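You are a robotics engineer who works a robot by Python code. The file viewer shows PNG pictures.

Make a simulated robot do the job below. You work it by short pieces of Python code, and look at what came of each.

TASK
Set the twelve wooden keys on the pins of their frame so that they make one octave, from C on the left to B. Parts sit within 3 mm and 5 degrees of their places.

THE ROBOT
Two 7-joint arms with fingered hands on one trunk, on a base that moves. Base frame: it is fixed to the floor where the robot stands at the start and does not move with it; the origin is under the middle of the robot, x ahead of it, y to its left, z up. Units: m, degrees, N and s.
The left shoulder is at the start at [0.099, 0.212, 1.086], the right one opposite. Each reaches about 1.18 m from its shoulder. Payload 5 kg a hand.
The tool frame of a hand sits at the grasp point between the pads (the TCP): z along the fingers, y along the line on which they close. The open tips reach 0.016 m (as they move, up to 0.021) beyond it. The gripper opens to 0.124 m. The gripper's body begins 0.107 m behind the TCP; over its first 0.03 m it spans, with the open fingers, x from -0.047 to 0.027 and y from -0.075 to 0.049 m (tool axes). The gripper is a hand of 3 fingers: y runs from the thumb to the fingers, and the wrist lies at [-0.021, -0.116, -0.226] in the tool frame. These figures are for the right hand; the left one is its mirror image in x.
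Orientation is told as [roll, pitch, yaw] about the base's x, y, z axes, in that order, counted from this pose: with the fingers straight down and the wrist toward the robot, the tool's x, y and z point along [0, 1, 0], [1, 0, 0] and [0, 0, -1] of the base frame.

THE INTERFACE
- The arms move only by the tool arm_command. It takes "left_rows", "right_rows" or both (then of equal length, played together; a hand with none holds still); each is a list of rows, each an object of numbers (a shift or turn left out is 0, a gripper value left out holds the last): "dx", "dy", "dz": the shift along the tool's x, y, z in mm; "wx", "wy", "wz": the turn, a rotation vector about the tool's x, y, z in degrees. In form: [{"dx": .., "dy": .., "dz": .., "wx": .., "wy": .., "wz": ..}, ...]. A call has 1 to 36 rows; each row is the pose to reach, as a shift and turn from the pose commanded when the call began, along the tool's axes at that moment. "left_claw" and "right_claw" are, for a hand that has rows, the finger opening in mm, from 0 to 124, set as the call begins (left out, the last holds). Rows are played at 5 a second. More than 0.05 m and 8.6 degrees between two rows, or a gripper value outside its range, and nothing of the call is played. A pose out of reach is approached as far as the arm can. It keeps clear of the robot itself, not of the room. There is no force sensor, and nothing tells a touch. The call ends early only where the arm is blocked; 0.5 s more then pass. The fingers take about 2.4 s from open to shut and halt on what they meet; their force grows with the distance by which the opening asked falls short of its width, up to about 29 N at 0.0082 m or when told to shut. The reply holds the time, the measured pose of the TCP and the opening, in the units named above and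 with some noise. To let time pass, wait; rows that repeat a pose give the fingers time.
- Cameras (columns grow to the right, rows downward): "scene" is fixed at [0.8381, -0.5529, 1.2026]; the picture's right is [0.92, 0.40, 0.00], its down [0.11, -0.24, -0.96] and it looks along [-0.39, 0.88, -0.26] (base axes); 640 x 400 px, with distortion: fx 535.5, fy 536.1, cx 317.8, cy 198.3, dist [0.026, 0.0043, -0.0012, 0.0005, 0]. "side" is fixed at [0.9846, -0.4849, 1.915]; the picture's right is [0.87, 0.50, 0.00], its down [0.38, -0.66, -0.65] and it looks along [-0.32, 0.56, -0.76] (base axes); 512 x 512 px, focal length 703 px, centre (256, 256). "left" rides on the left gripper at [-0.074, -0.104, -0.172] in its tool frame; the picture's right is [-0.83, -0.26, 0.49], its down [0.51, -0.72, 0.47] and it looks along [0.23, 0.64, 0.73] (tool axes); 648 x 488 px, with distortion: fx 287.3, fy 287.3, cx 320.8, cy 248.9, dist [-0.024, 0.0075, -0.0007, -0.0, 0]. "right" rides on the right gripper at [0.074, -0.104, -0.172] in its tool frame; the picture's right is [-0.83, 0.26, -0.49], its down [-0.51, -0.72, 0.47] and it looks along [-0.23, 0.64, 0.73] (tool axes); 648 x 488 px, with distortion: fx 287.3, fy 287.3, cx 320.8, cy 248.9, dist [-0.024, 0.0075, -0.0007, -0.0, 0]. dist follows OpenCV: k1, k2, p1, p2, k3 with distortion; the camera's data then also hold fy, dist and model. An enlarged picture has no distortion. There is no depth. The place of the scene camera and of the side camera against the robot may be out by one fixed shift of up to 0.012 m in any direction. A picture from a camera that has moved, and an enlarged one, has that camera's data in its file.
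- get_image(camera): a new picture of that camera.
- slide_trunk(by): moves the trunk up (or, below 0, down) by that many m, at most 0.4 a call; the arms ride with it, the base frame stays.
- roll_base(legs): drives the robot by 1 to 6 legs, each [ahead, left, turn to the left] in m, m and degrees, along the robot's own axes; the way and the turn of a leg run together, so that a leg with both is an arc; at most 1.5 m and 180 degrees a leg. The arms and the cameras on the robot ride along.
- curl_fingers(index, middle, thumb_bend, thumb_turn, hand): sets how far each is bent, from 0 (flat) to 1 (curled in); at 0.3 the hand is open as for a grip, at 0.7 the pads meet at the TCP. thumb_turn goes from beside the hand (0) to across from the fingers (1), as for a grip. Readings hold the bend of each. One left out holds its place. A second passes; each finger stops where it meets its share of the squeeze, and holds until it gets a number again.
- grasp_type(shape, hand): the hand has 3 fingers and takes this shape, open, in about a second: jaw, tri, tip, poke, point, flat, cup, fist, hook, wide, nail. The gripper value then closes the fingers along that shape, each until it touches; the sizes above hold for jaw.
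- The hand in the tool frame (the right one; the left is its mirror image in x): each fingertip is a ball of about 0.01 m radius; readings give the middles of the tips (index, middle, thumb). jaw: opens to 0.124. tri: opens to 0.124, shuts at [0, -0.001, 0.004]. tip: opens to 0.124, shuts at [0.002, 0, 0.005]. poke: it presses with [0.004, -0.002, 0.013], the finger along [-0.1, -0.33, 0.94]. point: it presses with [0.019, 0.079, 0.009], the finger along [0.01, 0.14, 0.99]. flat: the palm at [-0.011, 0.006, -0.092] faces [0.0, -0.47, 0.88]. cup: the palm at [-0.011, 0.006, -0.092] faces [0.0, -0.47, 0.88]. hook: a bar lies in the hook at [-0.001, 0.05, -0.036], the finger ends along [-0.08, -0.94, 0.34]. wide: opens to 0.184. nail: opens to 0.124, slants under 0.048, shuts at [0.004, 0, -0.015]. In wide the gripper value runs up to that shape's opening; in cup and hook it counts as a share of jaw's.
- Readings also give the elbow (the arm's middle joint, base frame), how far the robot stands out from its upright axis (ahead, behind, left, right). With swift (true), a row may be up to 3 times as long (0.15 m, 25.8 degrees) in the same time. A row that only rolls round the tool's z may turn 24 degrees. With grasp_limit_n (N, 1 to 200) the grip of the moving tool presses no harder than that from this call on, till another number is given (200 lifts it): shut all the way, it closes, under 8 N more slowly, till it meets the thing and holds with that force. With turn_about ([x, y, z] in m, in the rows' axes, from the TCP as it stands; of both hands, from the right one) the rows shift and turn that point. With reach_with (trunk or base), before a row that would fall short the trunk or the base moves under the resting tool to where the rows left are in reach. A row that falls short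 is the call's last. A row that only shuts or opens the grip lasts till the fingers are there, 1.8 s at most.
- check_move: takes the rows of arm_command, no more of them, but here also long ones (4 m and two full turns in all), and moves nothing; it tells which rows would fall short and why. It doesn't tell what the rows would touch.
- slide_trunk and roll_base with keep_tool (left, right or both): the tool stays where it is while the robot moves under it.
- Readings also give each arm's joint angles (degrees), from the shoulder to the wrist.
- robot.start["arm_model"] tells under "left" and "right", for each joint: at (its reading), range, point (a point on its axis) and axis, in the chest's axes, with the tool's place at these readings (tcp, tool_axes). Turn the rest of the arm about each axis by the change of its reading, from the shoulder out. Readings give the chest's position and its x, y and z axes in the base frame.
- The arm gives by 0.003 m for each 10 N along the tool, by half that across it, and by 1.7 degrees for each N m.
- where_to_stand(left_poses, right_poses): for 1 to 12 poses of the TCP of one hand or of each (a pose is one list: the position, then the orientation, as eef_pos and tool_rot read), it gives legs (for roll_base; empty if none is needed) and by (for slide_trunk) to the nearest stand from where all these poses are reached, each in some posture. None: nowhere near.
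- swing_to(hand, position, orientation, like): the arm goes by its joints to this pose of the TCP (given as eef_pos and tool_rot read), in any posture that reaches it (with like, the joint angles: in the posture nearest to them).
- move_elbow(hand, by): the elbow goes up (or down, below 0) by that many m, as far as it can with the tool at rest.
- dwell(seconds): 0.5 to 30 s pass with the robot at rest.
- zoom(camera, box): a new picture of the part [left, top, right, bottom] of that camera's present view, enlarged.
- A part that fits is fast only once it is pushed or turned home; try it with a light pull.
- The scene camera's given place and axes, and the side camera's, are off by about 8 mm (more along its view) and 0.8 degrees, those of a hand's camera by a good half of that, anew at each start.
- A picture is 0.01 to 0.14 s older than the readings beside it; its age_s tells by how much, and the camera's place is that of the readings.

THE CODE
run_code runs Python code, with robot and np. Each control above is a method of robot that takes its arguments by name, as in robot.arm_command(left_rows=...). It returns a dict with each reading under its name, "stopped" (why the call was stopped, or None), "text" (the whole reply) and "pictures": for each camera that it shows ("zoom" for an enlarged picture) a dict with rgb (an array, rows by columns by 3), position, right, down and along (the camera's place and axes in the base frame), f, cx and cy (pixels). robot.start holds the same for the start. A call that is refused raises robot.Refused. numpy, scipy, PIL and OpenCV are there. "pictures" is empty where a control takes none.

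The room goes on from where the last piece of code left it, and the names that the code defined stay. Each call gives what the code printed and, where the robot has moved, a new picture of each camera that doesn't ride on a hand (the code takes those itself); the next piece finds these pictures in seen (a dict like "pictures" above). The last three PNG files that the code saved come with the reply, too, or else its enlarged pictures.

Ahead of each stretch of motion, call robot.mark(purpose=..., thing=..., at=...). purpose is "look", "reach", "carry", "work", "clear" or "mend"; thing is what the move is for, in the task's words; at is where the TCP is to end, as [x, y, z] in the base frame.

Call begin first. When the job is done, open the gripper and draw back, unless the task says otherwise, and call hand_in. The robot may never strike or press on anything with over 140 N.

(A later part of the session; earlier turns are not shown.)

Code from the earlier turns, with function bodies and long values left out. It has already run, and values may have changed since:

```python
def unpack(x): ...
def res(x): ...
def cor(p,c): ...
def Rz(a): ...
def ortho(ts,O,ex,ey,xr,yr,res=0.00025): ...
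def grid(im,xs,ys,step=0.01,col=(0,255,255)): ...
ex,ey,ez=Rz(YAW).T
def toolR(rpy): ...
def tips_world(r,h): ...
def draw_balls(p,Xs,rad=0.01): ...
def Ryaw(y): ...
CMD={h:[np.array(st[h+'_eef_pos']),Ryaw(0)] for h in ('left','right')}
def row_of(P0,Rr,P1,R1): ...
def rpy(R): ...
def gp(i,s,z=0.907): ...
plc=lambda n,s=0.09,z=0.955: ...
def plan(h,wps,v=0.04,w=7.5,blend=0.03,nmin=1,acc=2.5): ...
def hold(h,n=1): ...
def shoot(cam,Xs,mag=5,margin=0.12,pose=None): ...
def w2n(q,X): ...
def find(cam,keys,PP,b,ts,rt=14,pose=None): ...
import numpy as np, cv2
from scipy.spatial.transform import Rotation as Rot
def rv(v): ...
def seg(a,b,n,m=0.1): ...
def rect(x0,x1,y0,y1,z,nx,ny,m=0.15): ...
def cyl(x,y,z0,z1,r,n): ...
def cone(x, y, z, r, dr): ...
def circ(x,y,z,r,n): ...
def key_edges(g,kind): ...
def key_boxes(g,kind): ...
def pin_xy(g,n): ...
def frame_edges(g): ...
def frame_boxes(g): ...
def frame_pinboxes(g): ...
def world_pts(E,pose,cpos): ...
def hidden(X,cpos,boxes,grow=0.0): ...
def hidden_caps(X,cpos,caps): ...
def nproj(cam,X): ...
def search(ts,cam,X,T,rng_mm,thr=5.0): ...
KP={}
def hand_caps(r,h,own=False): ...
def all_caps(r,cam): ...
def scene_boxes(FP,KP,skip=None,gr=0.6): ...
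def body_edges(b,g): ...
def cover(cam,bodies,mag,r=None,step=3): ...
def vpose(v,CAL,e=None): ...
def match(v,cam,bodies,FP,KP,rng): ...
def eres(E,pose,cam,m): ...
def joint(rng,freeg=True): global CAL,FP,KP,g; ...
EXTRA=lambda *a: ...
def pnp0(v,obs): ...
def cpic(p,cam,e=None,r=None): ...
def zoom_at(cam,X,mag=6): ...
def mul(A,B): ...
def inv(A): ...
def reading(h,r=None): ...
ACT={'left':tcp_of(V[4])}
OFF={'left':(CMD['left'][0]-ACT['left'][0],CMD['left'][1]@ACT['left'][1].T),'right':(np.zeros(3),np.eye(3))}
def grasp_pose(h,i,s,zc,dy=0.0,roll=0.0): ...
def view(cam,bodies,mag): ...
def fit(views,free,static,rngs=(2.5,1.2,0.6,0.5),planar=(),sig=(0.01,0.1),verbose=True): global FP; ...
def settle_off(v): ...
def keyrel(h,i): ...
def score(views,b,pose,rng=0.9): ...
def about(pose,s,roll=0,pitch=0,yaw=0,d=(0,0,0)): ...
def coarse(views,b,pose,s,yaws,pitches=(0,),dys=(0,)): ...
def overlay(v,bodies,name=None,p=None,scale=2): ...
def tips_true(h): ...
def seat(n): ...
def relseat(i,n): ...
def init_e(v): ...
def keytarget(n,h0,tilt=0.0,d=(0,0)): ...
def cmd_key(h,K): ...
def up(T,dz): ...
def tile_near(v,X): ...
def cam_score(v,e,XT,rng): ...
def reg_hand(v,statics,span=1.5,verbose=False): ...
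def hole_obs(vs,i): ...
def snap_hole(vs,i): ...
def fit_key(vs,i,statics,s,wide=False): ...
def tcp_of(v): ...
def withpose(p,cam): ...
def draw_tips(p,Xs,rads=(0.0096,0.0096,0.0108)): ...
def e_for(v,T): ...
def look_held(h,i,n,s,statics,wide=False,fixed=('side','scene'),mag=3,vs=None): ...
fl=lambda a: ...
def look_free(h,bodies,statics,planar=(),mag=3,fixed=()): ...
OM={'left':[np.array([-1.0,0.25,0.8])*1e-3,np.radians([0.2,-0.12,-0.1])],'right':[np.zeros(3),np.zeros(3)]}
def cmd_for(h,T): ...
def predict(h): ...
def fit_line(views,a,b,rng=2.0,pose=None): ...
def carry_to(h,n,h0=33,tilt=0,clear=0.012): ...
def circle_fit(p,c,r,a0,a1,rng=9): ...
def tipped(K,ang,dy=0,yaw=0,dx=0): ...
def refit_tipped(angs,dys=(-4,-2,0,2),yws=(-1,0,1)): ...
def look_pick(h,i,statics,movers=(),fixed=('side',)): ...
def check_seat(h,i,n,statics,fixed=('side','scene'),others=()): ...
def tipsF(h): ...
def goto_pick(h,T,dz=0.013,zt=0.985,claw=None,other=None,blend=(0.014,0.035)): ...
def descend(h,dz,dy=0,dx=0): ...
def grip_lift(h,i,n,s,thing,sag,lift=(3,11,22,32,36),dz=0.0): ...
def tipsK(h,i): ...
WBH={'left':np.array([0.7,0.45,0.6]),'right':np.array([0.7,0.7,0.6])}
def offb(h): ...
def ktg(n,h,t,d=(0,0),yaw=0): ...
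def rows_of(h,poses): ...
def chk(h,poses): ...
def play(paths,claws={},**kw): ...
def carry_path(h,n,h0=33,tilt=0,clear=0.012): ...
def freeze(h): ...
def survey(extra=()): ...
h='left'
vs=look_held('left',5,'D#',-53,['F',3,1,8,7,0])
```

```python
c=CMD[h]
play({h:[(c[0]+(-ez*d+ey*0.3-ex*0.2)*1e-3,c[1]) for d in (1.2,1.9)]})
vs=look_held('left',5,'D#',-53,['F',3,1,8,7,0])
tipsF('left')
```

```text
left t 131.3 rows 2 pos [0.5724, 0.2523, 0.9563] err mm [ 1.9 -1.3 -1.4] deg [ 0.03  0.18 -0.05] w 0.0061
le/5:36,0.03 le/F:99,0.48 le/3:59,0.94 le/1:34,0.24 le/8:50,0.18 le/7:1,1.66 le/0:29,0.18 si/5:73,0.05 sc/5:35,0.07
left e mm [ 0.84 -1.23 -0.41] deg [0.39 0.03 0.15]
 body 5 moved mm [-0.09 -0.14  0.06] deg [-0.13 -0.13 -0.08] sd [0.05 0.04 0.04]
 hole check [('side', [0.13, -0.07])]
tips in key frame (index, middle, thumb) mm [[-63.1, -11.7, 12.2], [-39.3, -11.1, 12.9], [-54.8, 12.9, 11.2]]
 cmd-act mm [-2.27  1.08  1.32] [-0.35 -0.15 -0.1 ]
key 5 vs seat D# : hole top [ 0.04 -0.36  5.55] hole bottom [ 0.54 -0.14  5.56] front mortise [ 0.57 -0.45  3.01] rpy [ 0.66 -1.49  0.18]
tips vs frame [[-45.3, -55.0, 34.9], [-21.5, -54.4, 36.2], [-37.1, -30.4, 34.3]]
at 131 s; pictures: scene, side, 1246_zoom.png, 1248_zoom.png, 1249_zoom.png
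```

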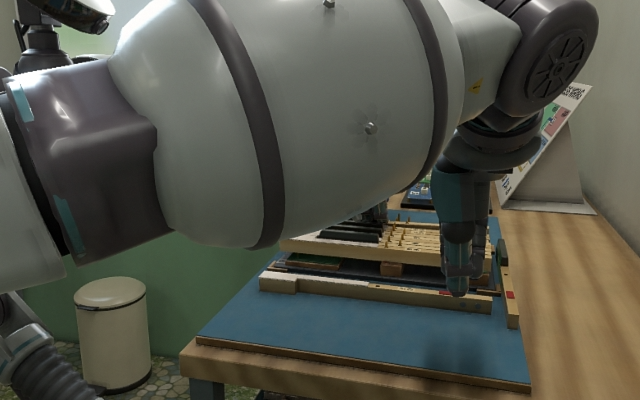

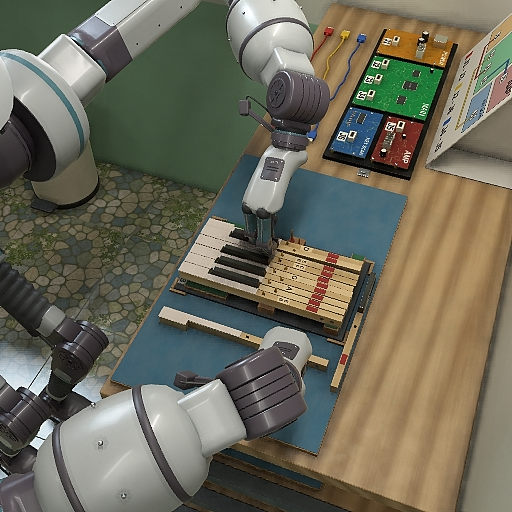

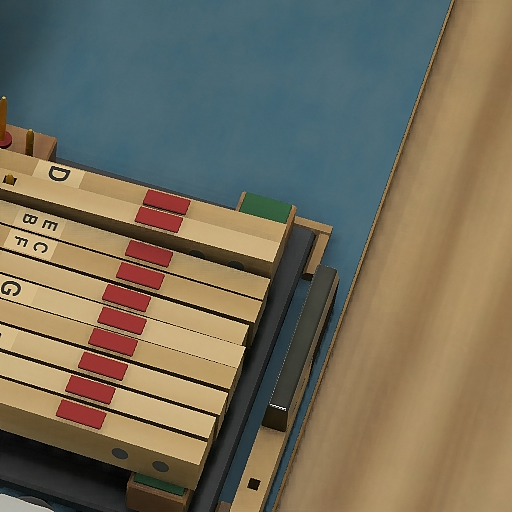

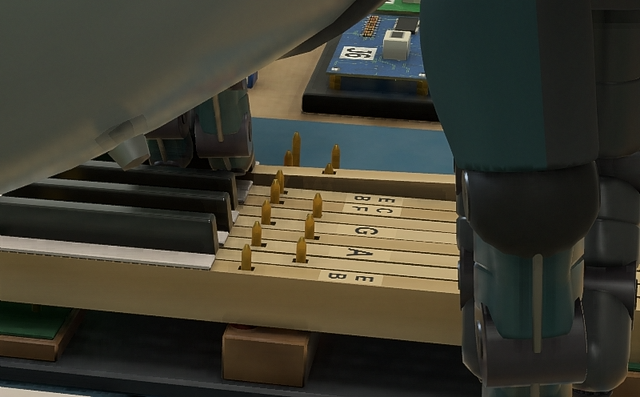

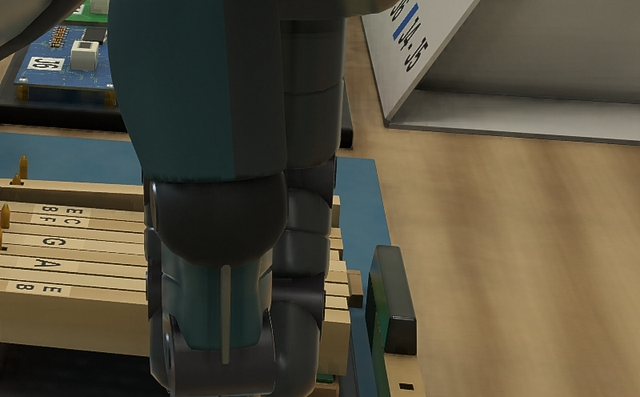

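```python
c=CMD[h]
robot.mark(purpose='clear',thing='black key (D sharp)',at=fl(c[0]+[0,0,0.008]))
play({h:[(c[0]+ez*d*1e-3,c[1]) for d in (0,0.3,1.5,4,8)]},{h:19})
vs=check_seat('left',5,'D#',['F',3,1,8,7,0],others=(3,1))
overlay(vs[0],[5,'F',3,1],'a.png')
```

```text
left t 133.6 rows 5 pos [0.5724, 0.254, 0.963] err mm [ 1.9  0.4 -2.7] deg [-0.16  0.05 -0.04] w 0.0187
[(49.7, 0.0, 1.5), (49.0, 0.0, 0.0), (46.2, 0.0, 3.0)]
le/5:32,0.18 le/3:144,0.13 le/1:52,0.11 le/F:99,0.34 le/8:27,0.20 le/7:1,1.51 le/0:29,0.23 si/5:72,0.09 si/3:96,0.09 si/1:99,0.07 sc/5:26,0.13 sc/3:23,0.16 sc/1:23,0.18
left e mm [ 0.71  1.14 -0.75] deg [0.26 0.01 0.16]
 body 5 moved mm [-0.19 -0.27  0.29] deg [-0.41  1.41  0.19] sd [0.06 0.07 0.06]
 body 3 moved mm [ 0. -0.  0.] deg [-0.13 -0.05  0.1 ] sd [0.04 0.03 0.03]
 body 1 moved mm [ 0.02 -0.03 -0.01] deg [-0.08 -0.01  0.23] sd [0.04 0.03 0.03]
key 5 vs seat D# : hole top [-0.23 -0.24  0.29] hole bottom [-0.22 -0.3   0.29] front mortise [-0.22 -0.63  0.22] rpy [-0.18 -0.04  0.2 ]
key 3 vs seat D : hole top [0.17 0.01 0.31] hole bottom [0.18 0.07 0.31] front mortise [ 0.18 -0.53  0.19] rpy [ 0.2  -0.05  0.26]
key 1 vs seat E : hole top [ 0.63 -0.12  0.23] hole bottom [ 0.64 -0.1   0.23] front mortise [ 0.62 -0.51  0.17] rpy [ 0.04 -0.03  0.18]
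at 134 s; pictures: scene, side, a.png
```

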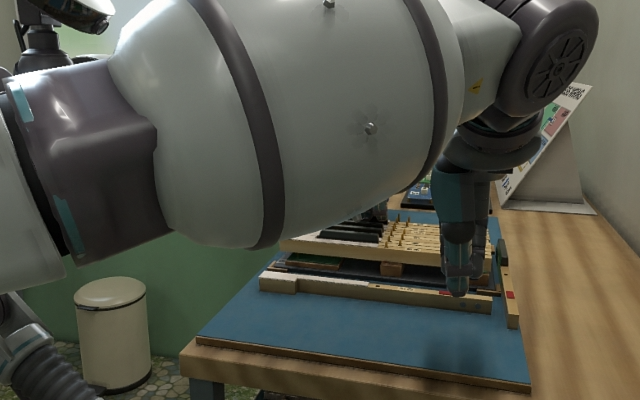

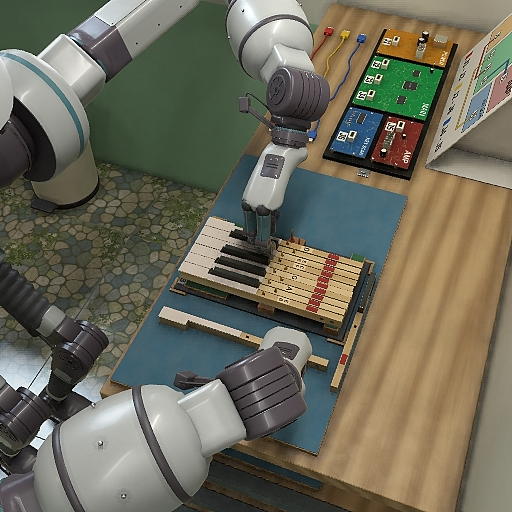

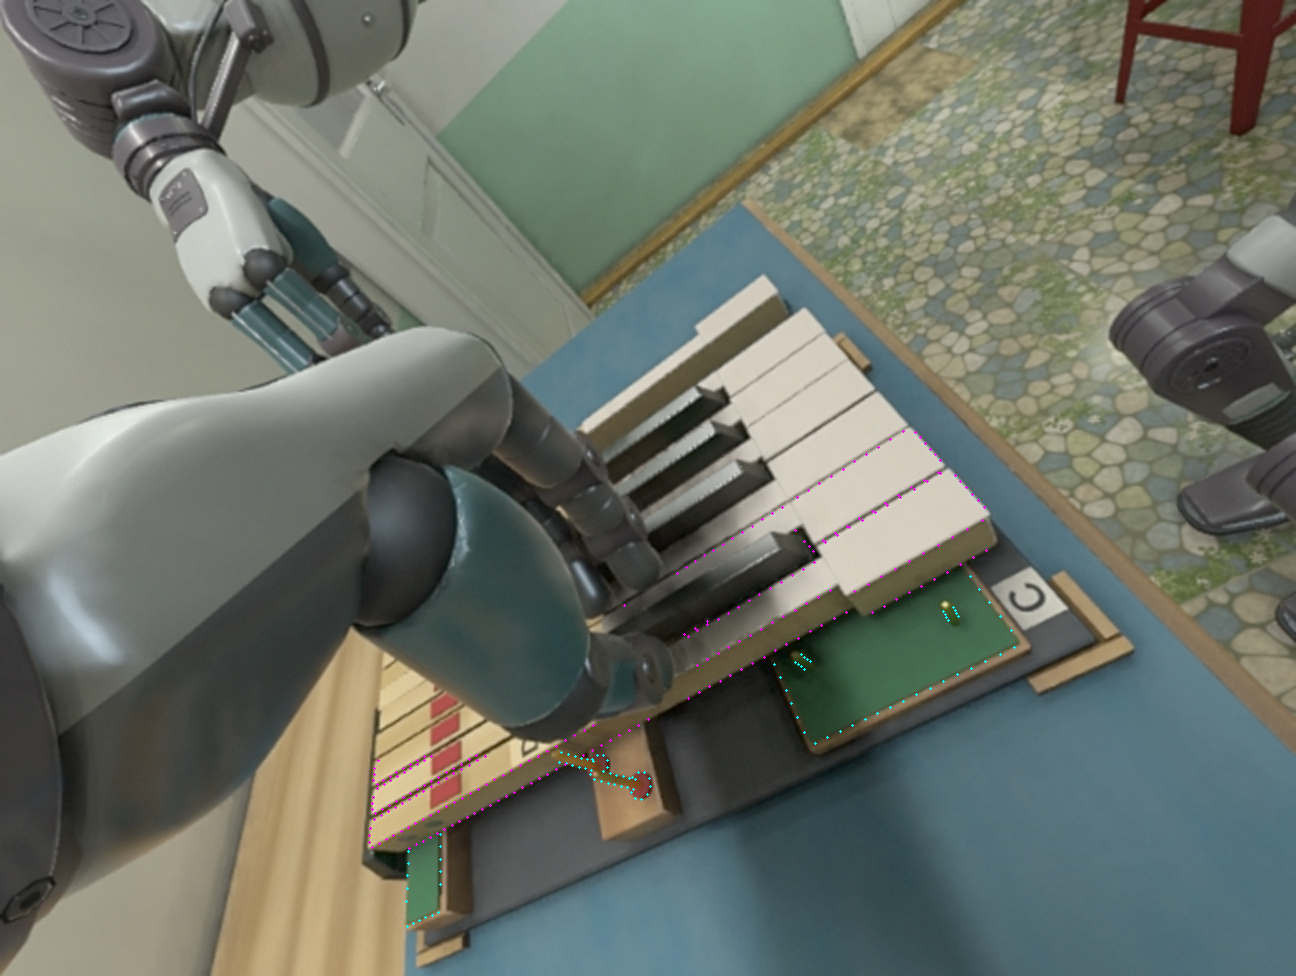

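```python
cl=CMD['left']
pl=plan('left',[(cl[0]+[0,0,0.05],cl[1]),(np.array([0.53,0.49,1.07]),cl[1])],blend=[0.03])
T6=grasp_pose('right',6,80,-2.8,0,-2.4)
print(T6[0],rpy(T6[1]) if callable(rpy) else '')
print(len(pl),chk('left',pl))
Tq=cmd_for('right',up(T6,0.015)); c=CMD['right']
pr=plan('right',[(np.r_[Tq[0][:2],0.985],Tq[1]),Tq],blend=[0.035])
print(len(pr),chk('right',pr))
print(OM['right'],OFF['right'][0],WBH)
```

```text
[0.7165 0.0893 0.9112] [-0.     -2.4    98.8738]
10 every row is in reach
left fingertips at the last pose, as now bent (base frame): [[0.526, 0.469, 1.065], [0.549, 0.473, 1.066], [0.528, 0.509, 1.065]]
7 every row is in reach
right fingertips at the last pose, as now bent (base frame): [[0.704, 0.107, 0.924], [0.727, 0.111, 0.924], [0.718, 0.069, 0.924]]
[array([-0.0023,  0.0003,  0.0018]), array([ 0.    , -0.0021,  0.    ])] [-0.0019 -0.0012  0.0013] {'left': array([0.7 , 0.45, 0.6 ]), 'right': array([0.7, 0.7, 0.6])}
at 134 s; pictures: scene, side
```

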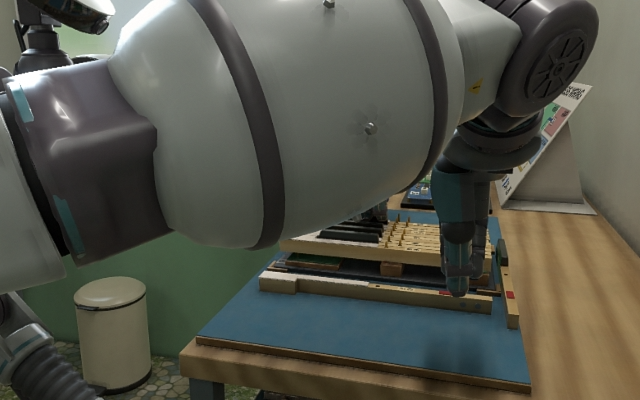

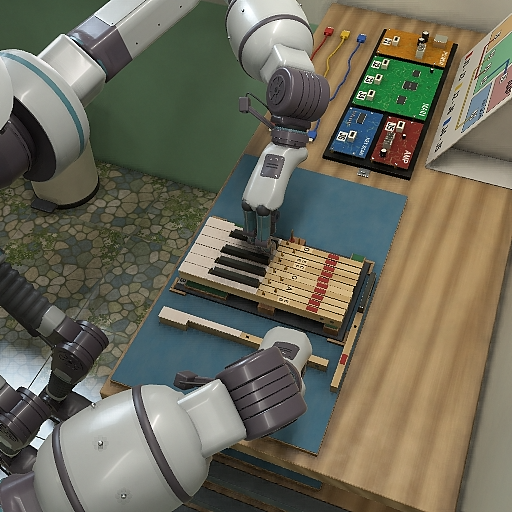

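```python
G6=mul(inv(T6),KP[6])
TC=mul(keytarget('C',35,0),inv(G6)); TC2=mul(keytarget('C',11,4.6),inv(G6))
print(chk('right',[Tq,up(TC,0.012),TC2]))
robot.mark(purpose='reach',thing='white key (C)',at=fl(T6[0]))
r=play({'left':pl,'right':[c]*2+plan('right',[(np.r_[Tq[0][:2],0.985],Tq[1]),Tq],blend=[0.035],nmin=8)},{'left':40,'right':19})
vs=look_pick('right',6,['F',4,2,10,9,0,11],fixed=('side','scene'))
overlay(vs[0],[6,'F',4],'a.png')
```

```text
every row is in reach
right fingertips at the last pose, as now bent (base frame): [[0.67, 0.331, 0.952], [0.694, 0.335, 0.954], [0.684, 0.293, 0.953]]
left t 136.0 rows 10 pos [0.5323, 0.4879, 1.0684] err mm [ 2.3 -2.1 -1.6] deg [-0.22 -0.16 -0.13] w 0.038
right t 136.0 rows 10 pos [0.7147, 0.0895, 0.9285] err mm [0.2 0.9 0.8] deg [ 0.04  0.05 -0.06] w 0.0192
ri/6:139,0.15 ri/F:72,0.45 ri/4:143,0.32 ri/2:38,0.42 ri/10:54,0.45 ri/9:31,0.14 ri/0:40,0.32 ri/11:16,0.14 si/6:26,1.55 sc/6:169,0.21
right e mm [ 1.17 -1.46  1.24] deg [ 0.31 -0.03  0.05]
 body 6 moved mm [ 0.26 -0.61  0.26] deg [0.49 0.2  0.22] sd [0.03 0.05 0.03]
 cmd-act mm [-2.37 -0.47  1.38] [-0.26  0.05  0.09] key rpy [0.52 0.12 9.1 ]
tips in key frame (index, middle, thumb) mm [[72.2, 18.8, 12.4], [96.3, 18.8, 12.6], [79.7, -21.6, 13.2]]
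at 136 s; pictures: scene, side, a.png
```

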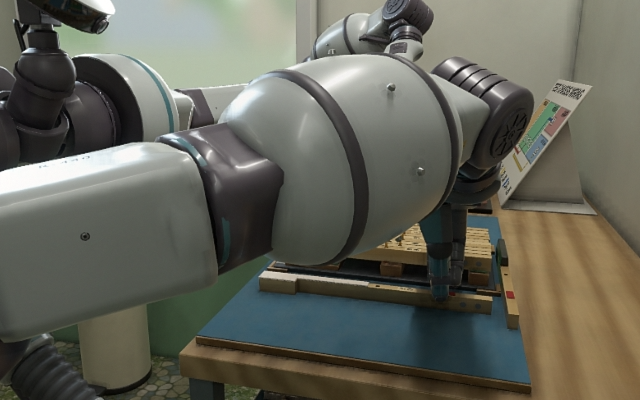

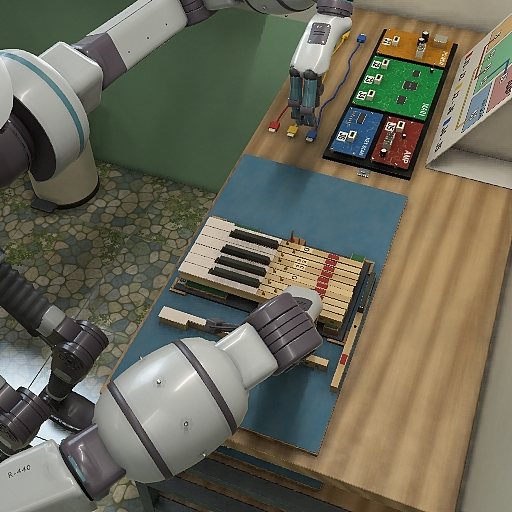

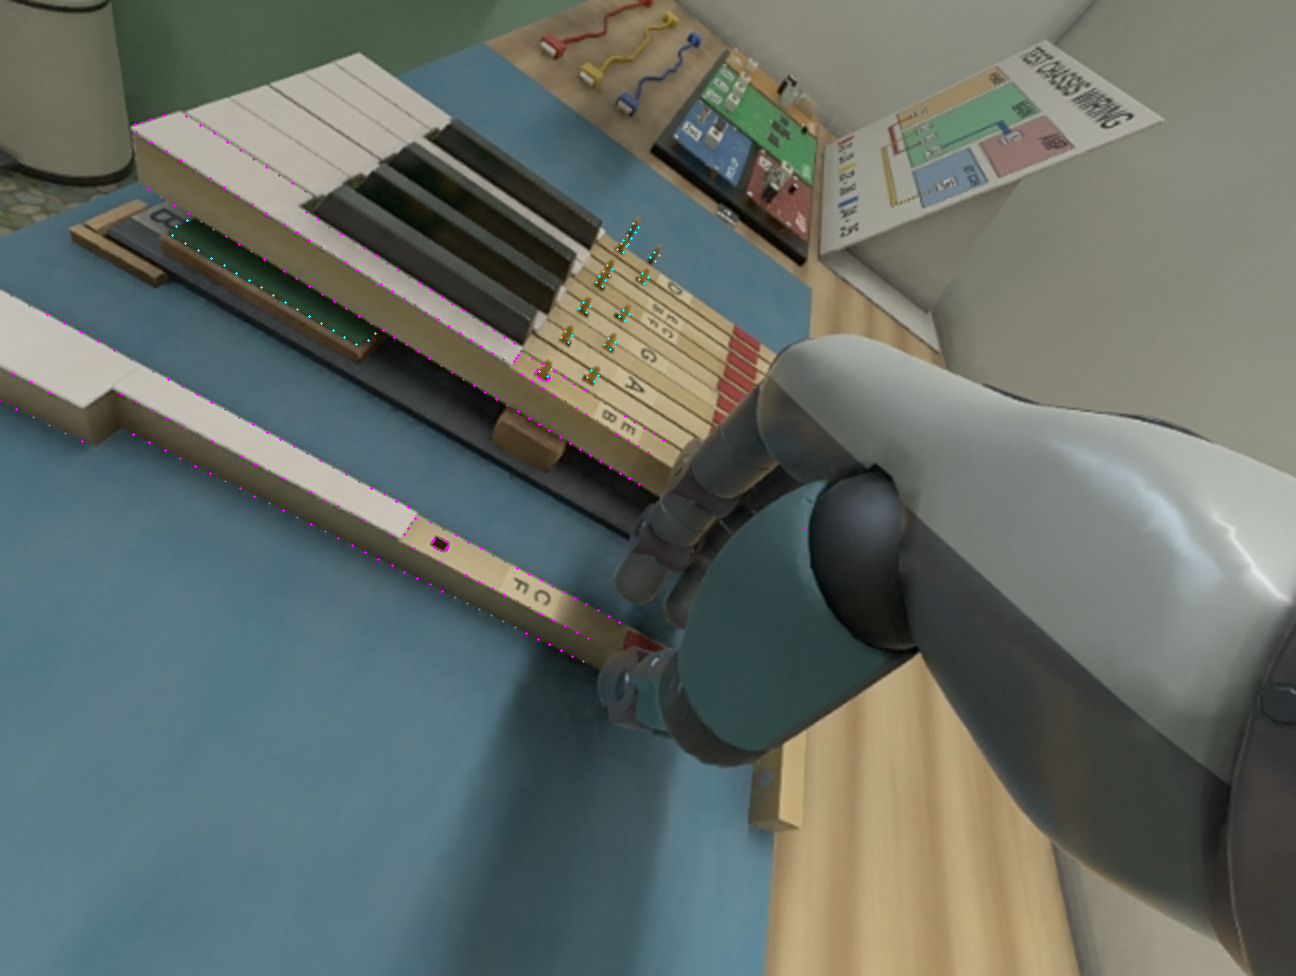

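```python
y=np.degrees(np.arctan2(KP[6][1][1,0],KP[6][1][0,0]))
KP[6]=(np.r_[KP[6][0][:2],0.9095],Rz(y))
fit(vs,[6],['F',4,2,10,9,0,11],rngs=(3,2,1.5,1,0.6,0.5),planar=(6,)); settle_off(vs[0]); keyrel('right',6)
print(KP[6][0],Rot.from_matrix(KP[6][1]).as_euler('xyz',degrees=True))
overlay(vs[1],[6],'b.png'); overlay(vs[2],[6],'c.png'); overlay(vs[0],[6,4,'F'],'a.png')
```

```text
ri/6:139,0.11 ri/F:73,0.52 ri/4:127,0.67 ri/2:38,0.21 ri/10:54,0.27 ri/9:30,0.44 ri/0:40,0.14 ri/11:16,0.16 si/6:28,0.18 sc/6:169,0.13
right e mm [ 1.06 -1.34  1.52] deg [-0.06  0.06  0.01]
 body 6 moved mm [-0.21  0.46  0.  ] deg [-0.   0.  -0.2] sd [0.03 0.02 0.  ]
tips in key frame (index, middle, thumb) mm [[72.2, 18.6, 12.8], [96.3, 18.6, 12.9], [79.8, -21.8, 13.4]]
[0.6375 0.0769 0.9095] [0.0001 0.0005 8.8922]
at 136 s; pictures: b.png, c.png, a.png
```

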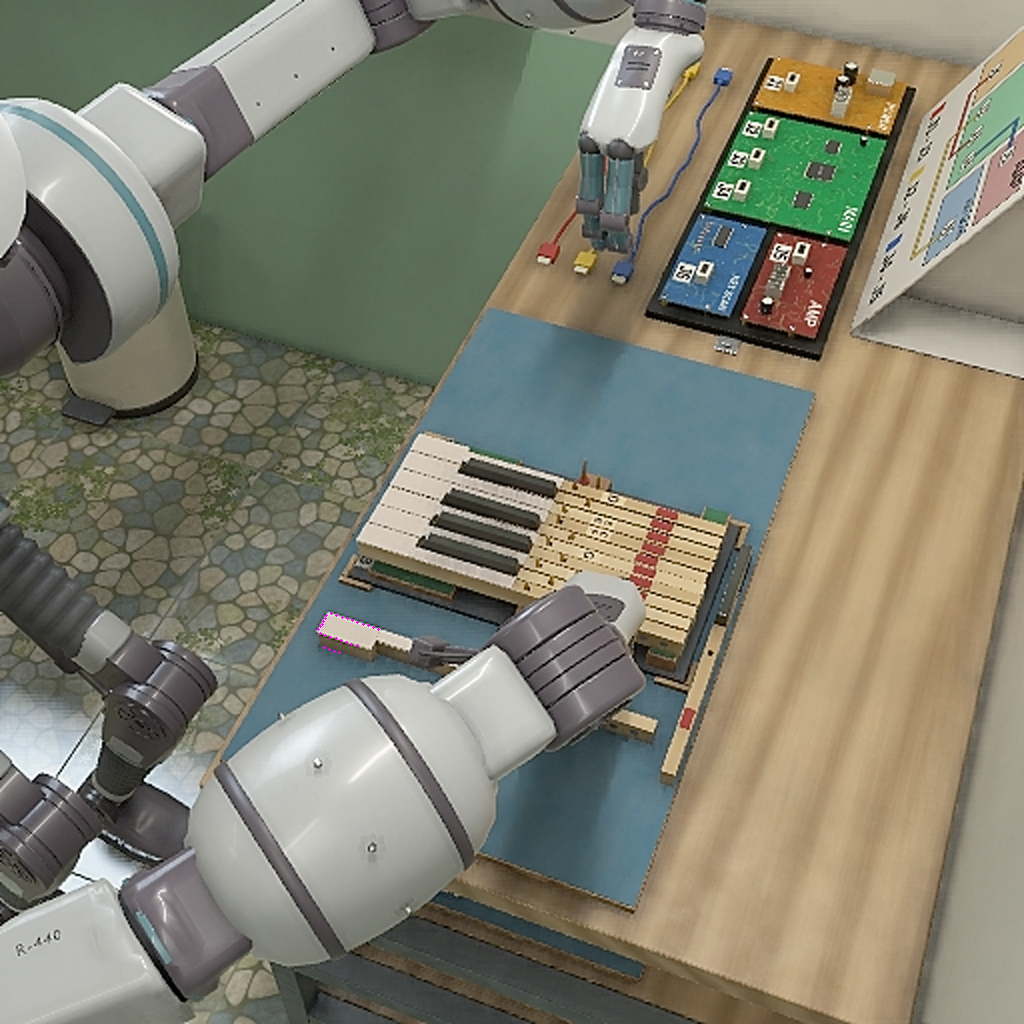

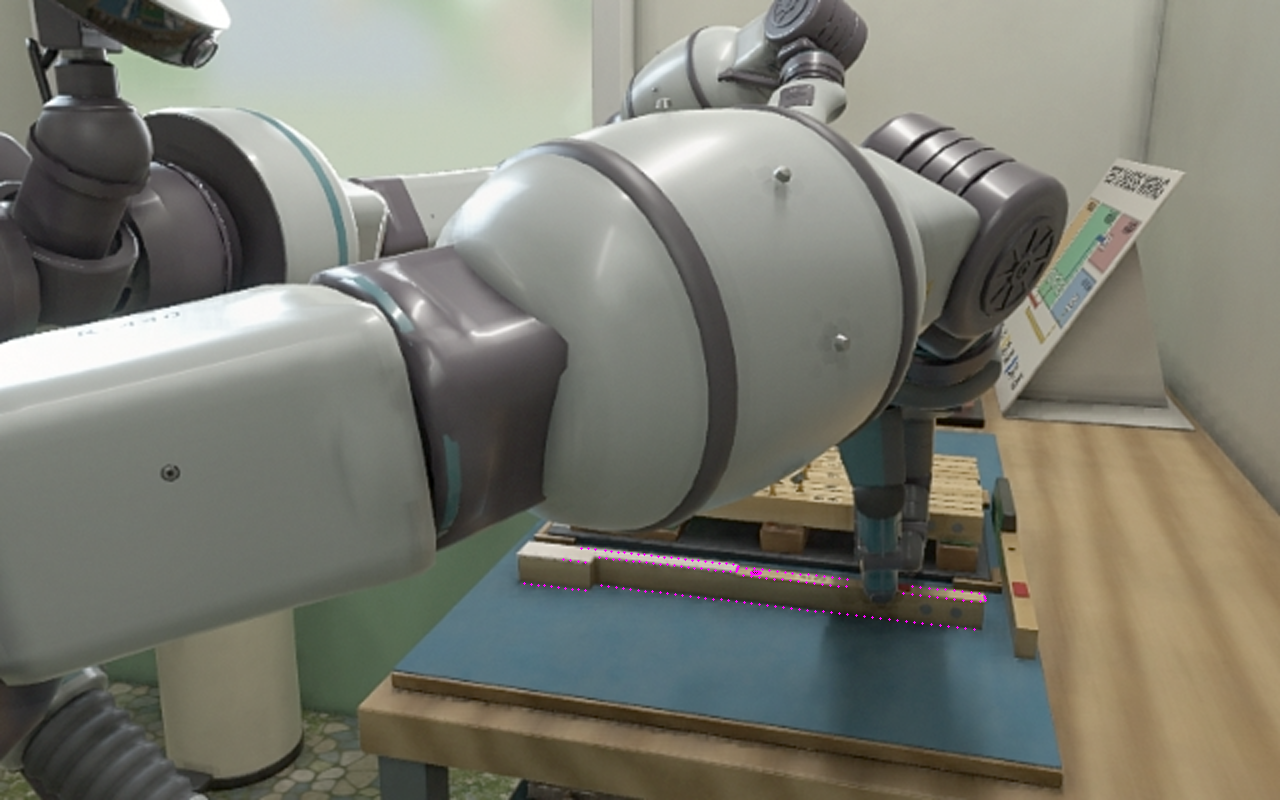

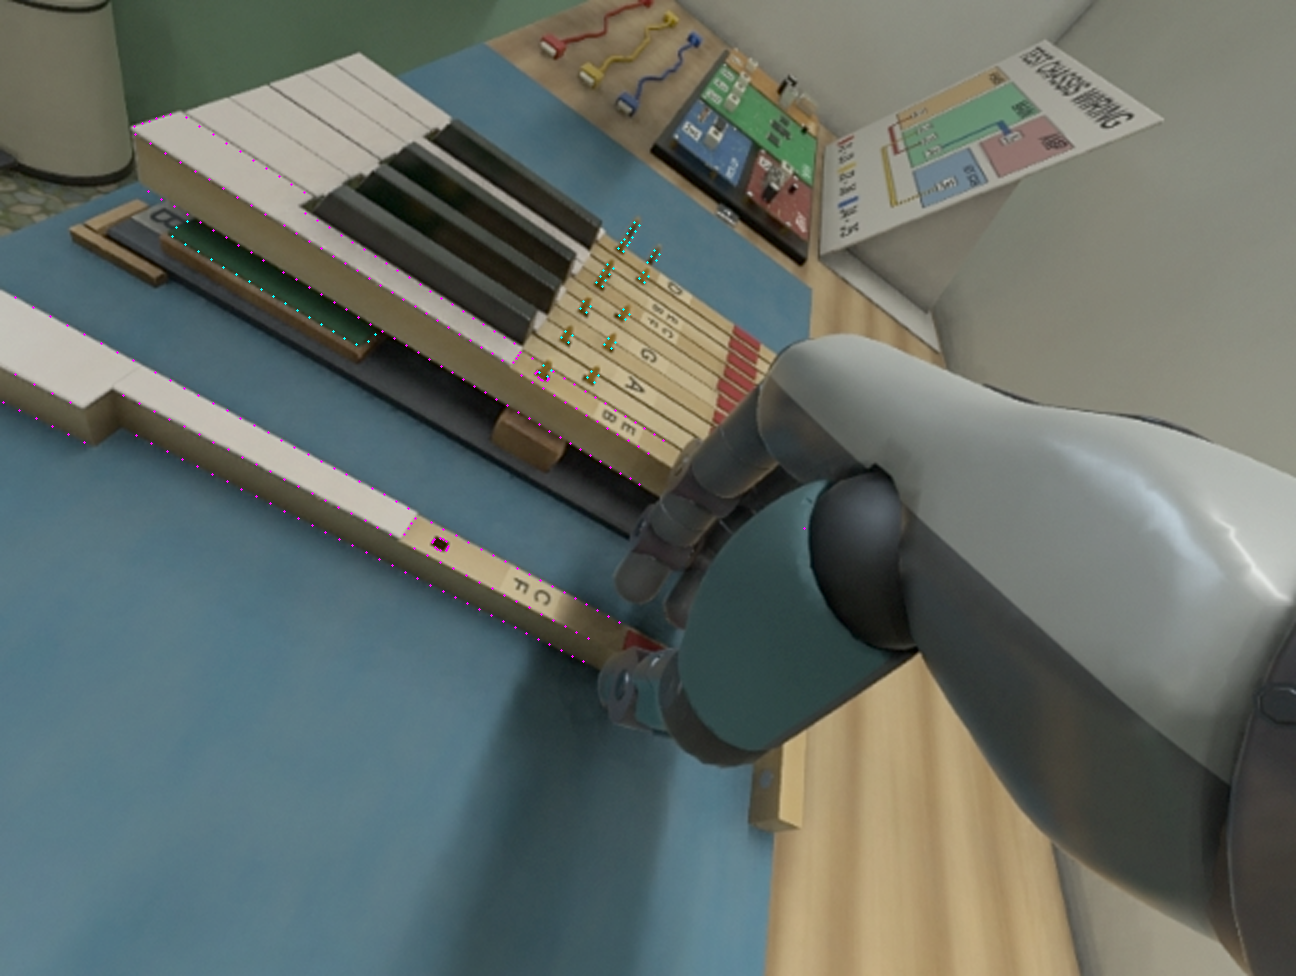

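```python
descend('right',15.2,dy=1.3)
vs=look_pick('right',6,['F',4,2,10,9,0,11],movers=(6,),fixed=('side','scene')) if False else None
predict('right'); v=view('right',[6,'F',4],3); v['e']=e_for(v,ACT['right']); reg_hand(v,['F',6,4,2,10,9,0,11]); settle_off(v); keyrel('right',6); print(OFF['right'][0]*1e3)
overlay(v,[6,4,'F'],'a.png')
```

```text
right t 137.2 rows 4 pos [0.7145, 0.0923, 0.9129] err mm [0.2 2.4 0.4] deg [ 0.05 -0.05 -0.06] w 0.0192
tips in key frame (index, middle, thumb) mm [[72.6, 21.5, -3.0], [96.7, 21.5, -2.8], [80.1, -18.9, -2.5]]
[-2.3273 -2.1888  1.731 ]
at 137 s; pictures: scene, side, a.png
```

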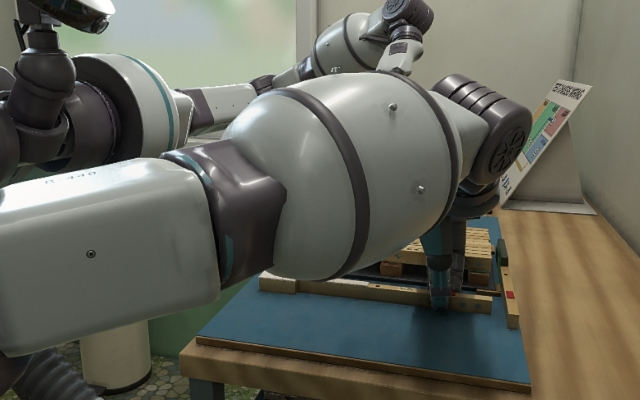

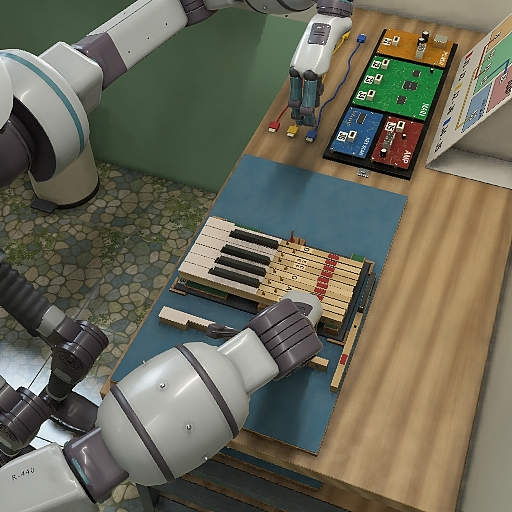

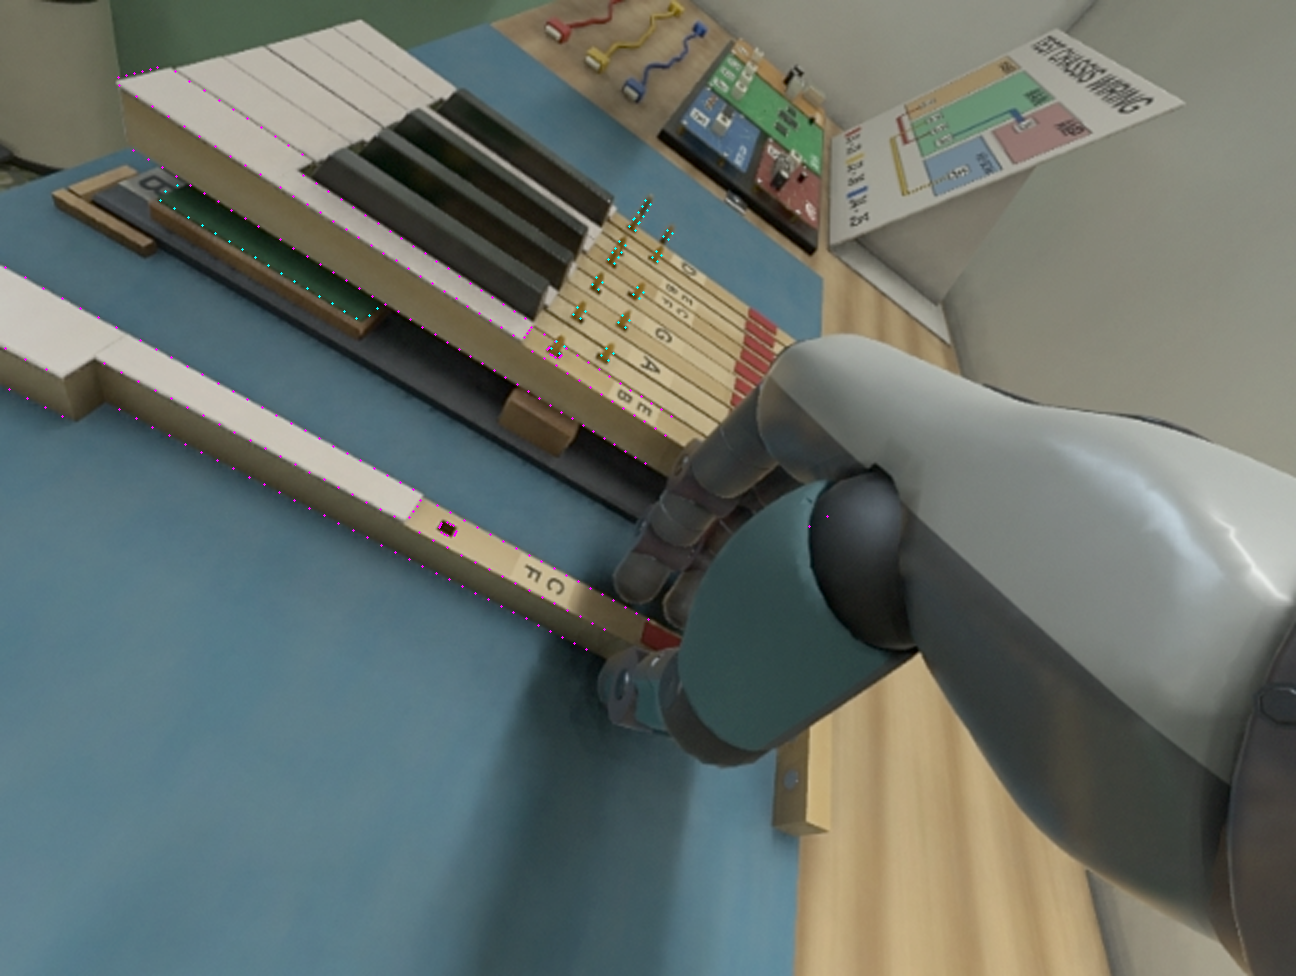

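```python
h='right'
grip_lift('right',6,'C',80,'white key (C)',-1.8,lift=(3,11,23,35,42,44))
vs=look_held('right',6,'C',80,['F',4,2,10,9,0,7,8],wide=True)
overlay(vs[0],[6,'F',4],'a.png')
```

```text
right t 138.6 rows 1 pos [0.7145, 0.0921, 0.9125] err mm [ 0.2  2.2 -0. ] deg [ 0.05 -0.05 -0.06] w 0.0071
right t 140.2 rows 6 pos [0.7146, 0.0926, 0.9562] err mm [ 0.3  2.7 -0.3] deg [ 0.05 -0.05 -0.06] w 0.0071
[[0.0089, 0.0117, 0.0049], [-0.015, 0.0126, 0.0051], [0.0003, -0.0152, 0.0031]]
coarse [(153.0, -0.0, 0.7, 1.5), (152.0, 0.7, 1.4, 1.5), (131.5, -0.7, 0.7, 0.0)]
ri/6:127,0.11 ri/F:76,0.28 ri/4:138,0.53 ri/2:38,0.21 ri/10:76,0.26 ri/9:37,0.26 ri/0:36,0.07 ri/7:31,0.18 ri/8:53,0.15 si/6:31,0.51 sc/6:163,0.19
right e mm [ 1.99 -2.08  0.49] deg [-0.09 -0.01  0.01]
 body 6 moved mm [-0.02  0.12 -0.07] deg [-0.15 -0.05 -0.  ] sd [0.04 0.05 0.03]
 hole check [('right', [-0.05, -0.03]), ('scene', [0.02, 0.08])]
tips in key frame (index, middle, thumb) mm [[72.5, 12.3, -2.7], [96.4, 12.8, -3.0], [80.6, -14.8, -2.6]]
 cmd-act mm [-2.67 -1.32  1.21] [0.09 0.14 0.1 ]
key 6 vs seat C : hole top [  -0.46 -225.21   15.61] hole bottom [  -0.2  -225.63   15.62] front mortise [  -0.12 -227.39   13.94] rpy [-1.29 -0.77  0.76]
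at 140 s; pictures: scene, side, a.png
```

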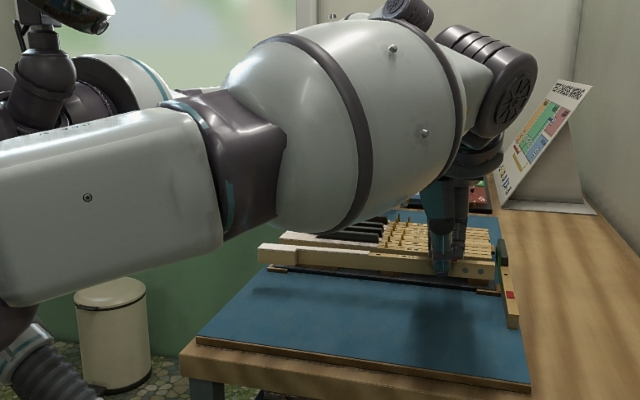

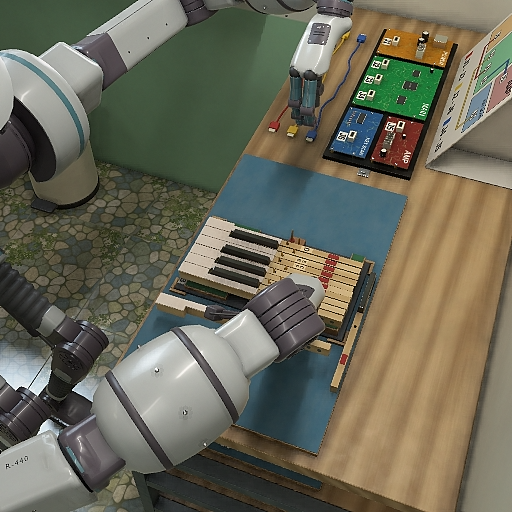

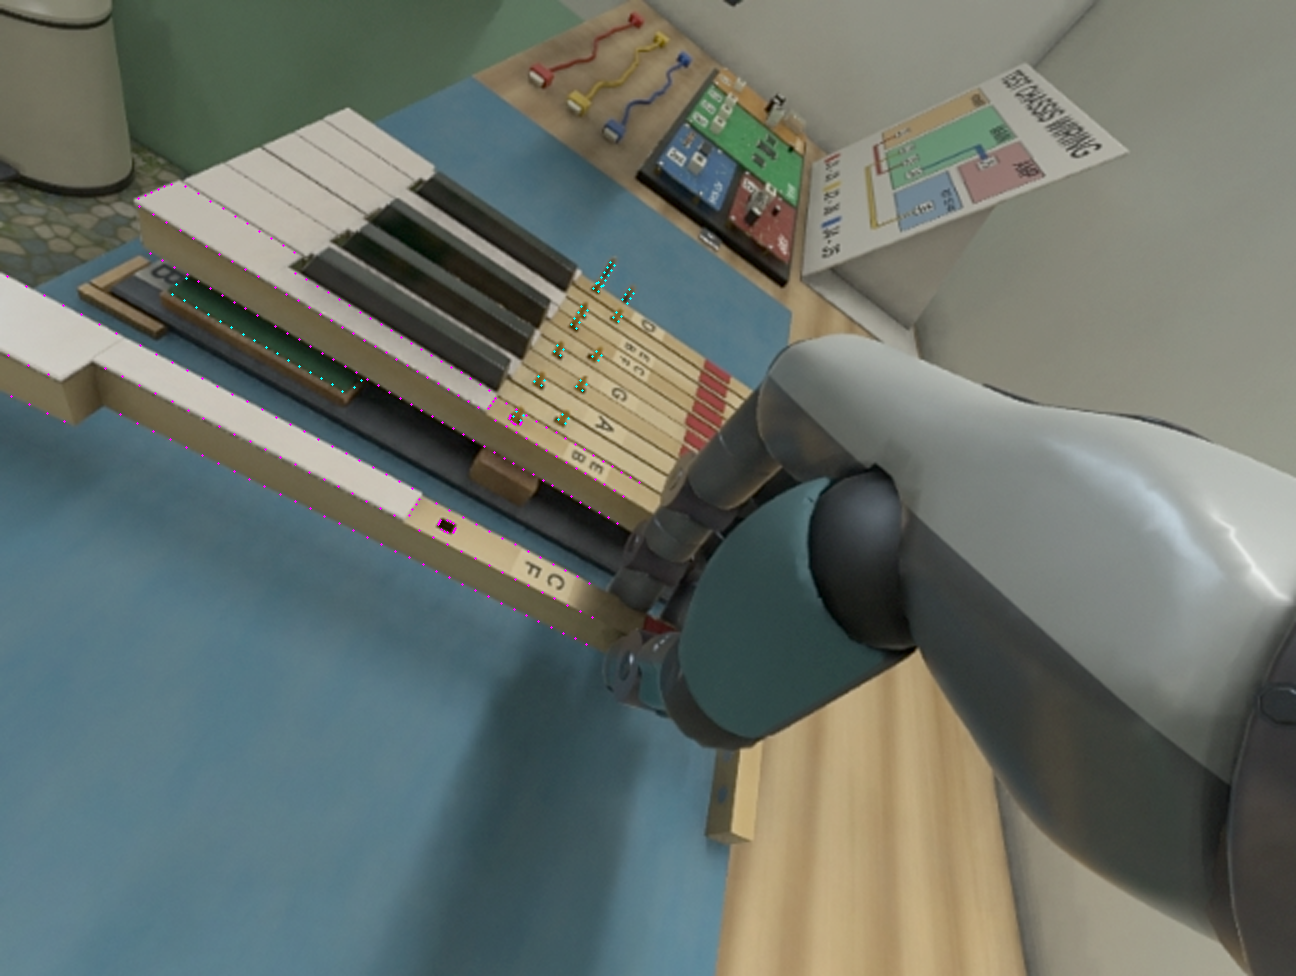

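```python
carry_to('right','C',35,0,0.013)
vs=look_held('right',6,'C',80,['F',3,1,5,8,7,0,9],fixed=('side',))
tipsF('right')
overlay(vs[0],[6,'F',3],'a.png')
p=robot.get_image(camera='left')['pictures']['left']; from PIL import Image; Image.fromarray(p['rgb']).resize((1296,976)).save('b.png')
```

```text
right t 142.6 rows 10 pos [0.6834, 0.3127, 0.9749] err mm [ 3.1  0.9 -0.1] deg [-0.19  0.14  0.09] w 0.0071
ri/6:130,0.12 ri/F:70,0.47 ri/3:101,0.19 ri/1:111,0.17 ri/5:82,0.20 ri/8:92,0.17 ri/7:74,0.14 ri/0:74,0.32 ri/9:50,0.28 si/6:40,0.18
right e mm [ 1.22 -2.31  0.76] deg [-0.17  0.18  0.02]
 body 6 moved mm [ 0.01  0.04 -0.05] deg [-0.08 -0.03 -0.02] sd [0.05 0.12 0.19]
 hole check [('right', [-0.02, -0.03])]
tips in key frame (index, middle, thumb) mm [[72.4, 12.7, -3.2], [96.3, 13.2, -3.7], [80.5, -14.4, -3.2]]
 cmd-act mm [-5.49 -0.17  0.89] [ 0.25 -0.21 -0.27]
key 6 vs seat C : hole top [ 2.82 -1.88 36.06] hole bottom [ 2.84 -1.94 36.06] front mortise [ 2.87 -2.64 35.94] rpy [-0.18 -0.06  0.3 ]
tips vs frame [[75.2, 11.2, 51.8], [99.1, 11.8, 51.4], [83.4, -15.9, 51.9]]
at 143 s; pictures: scene, side, a.png, b.png
```

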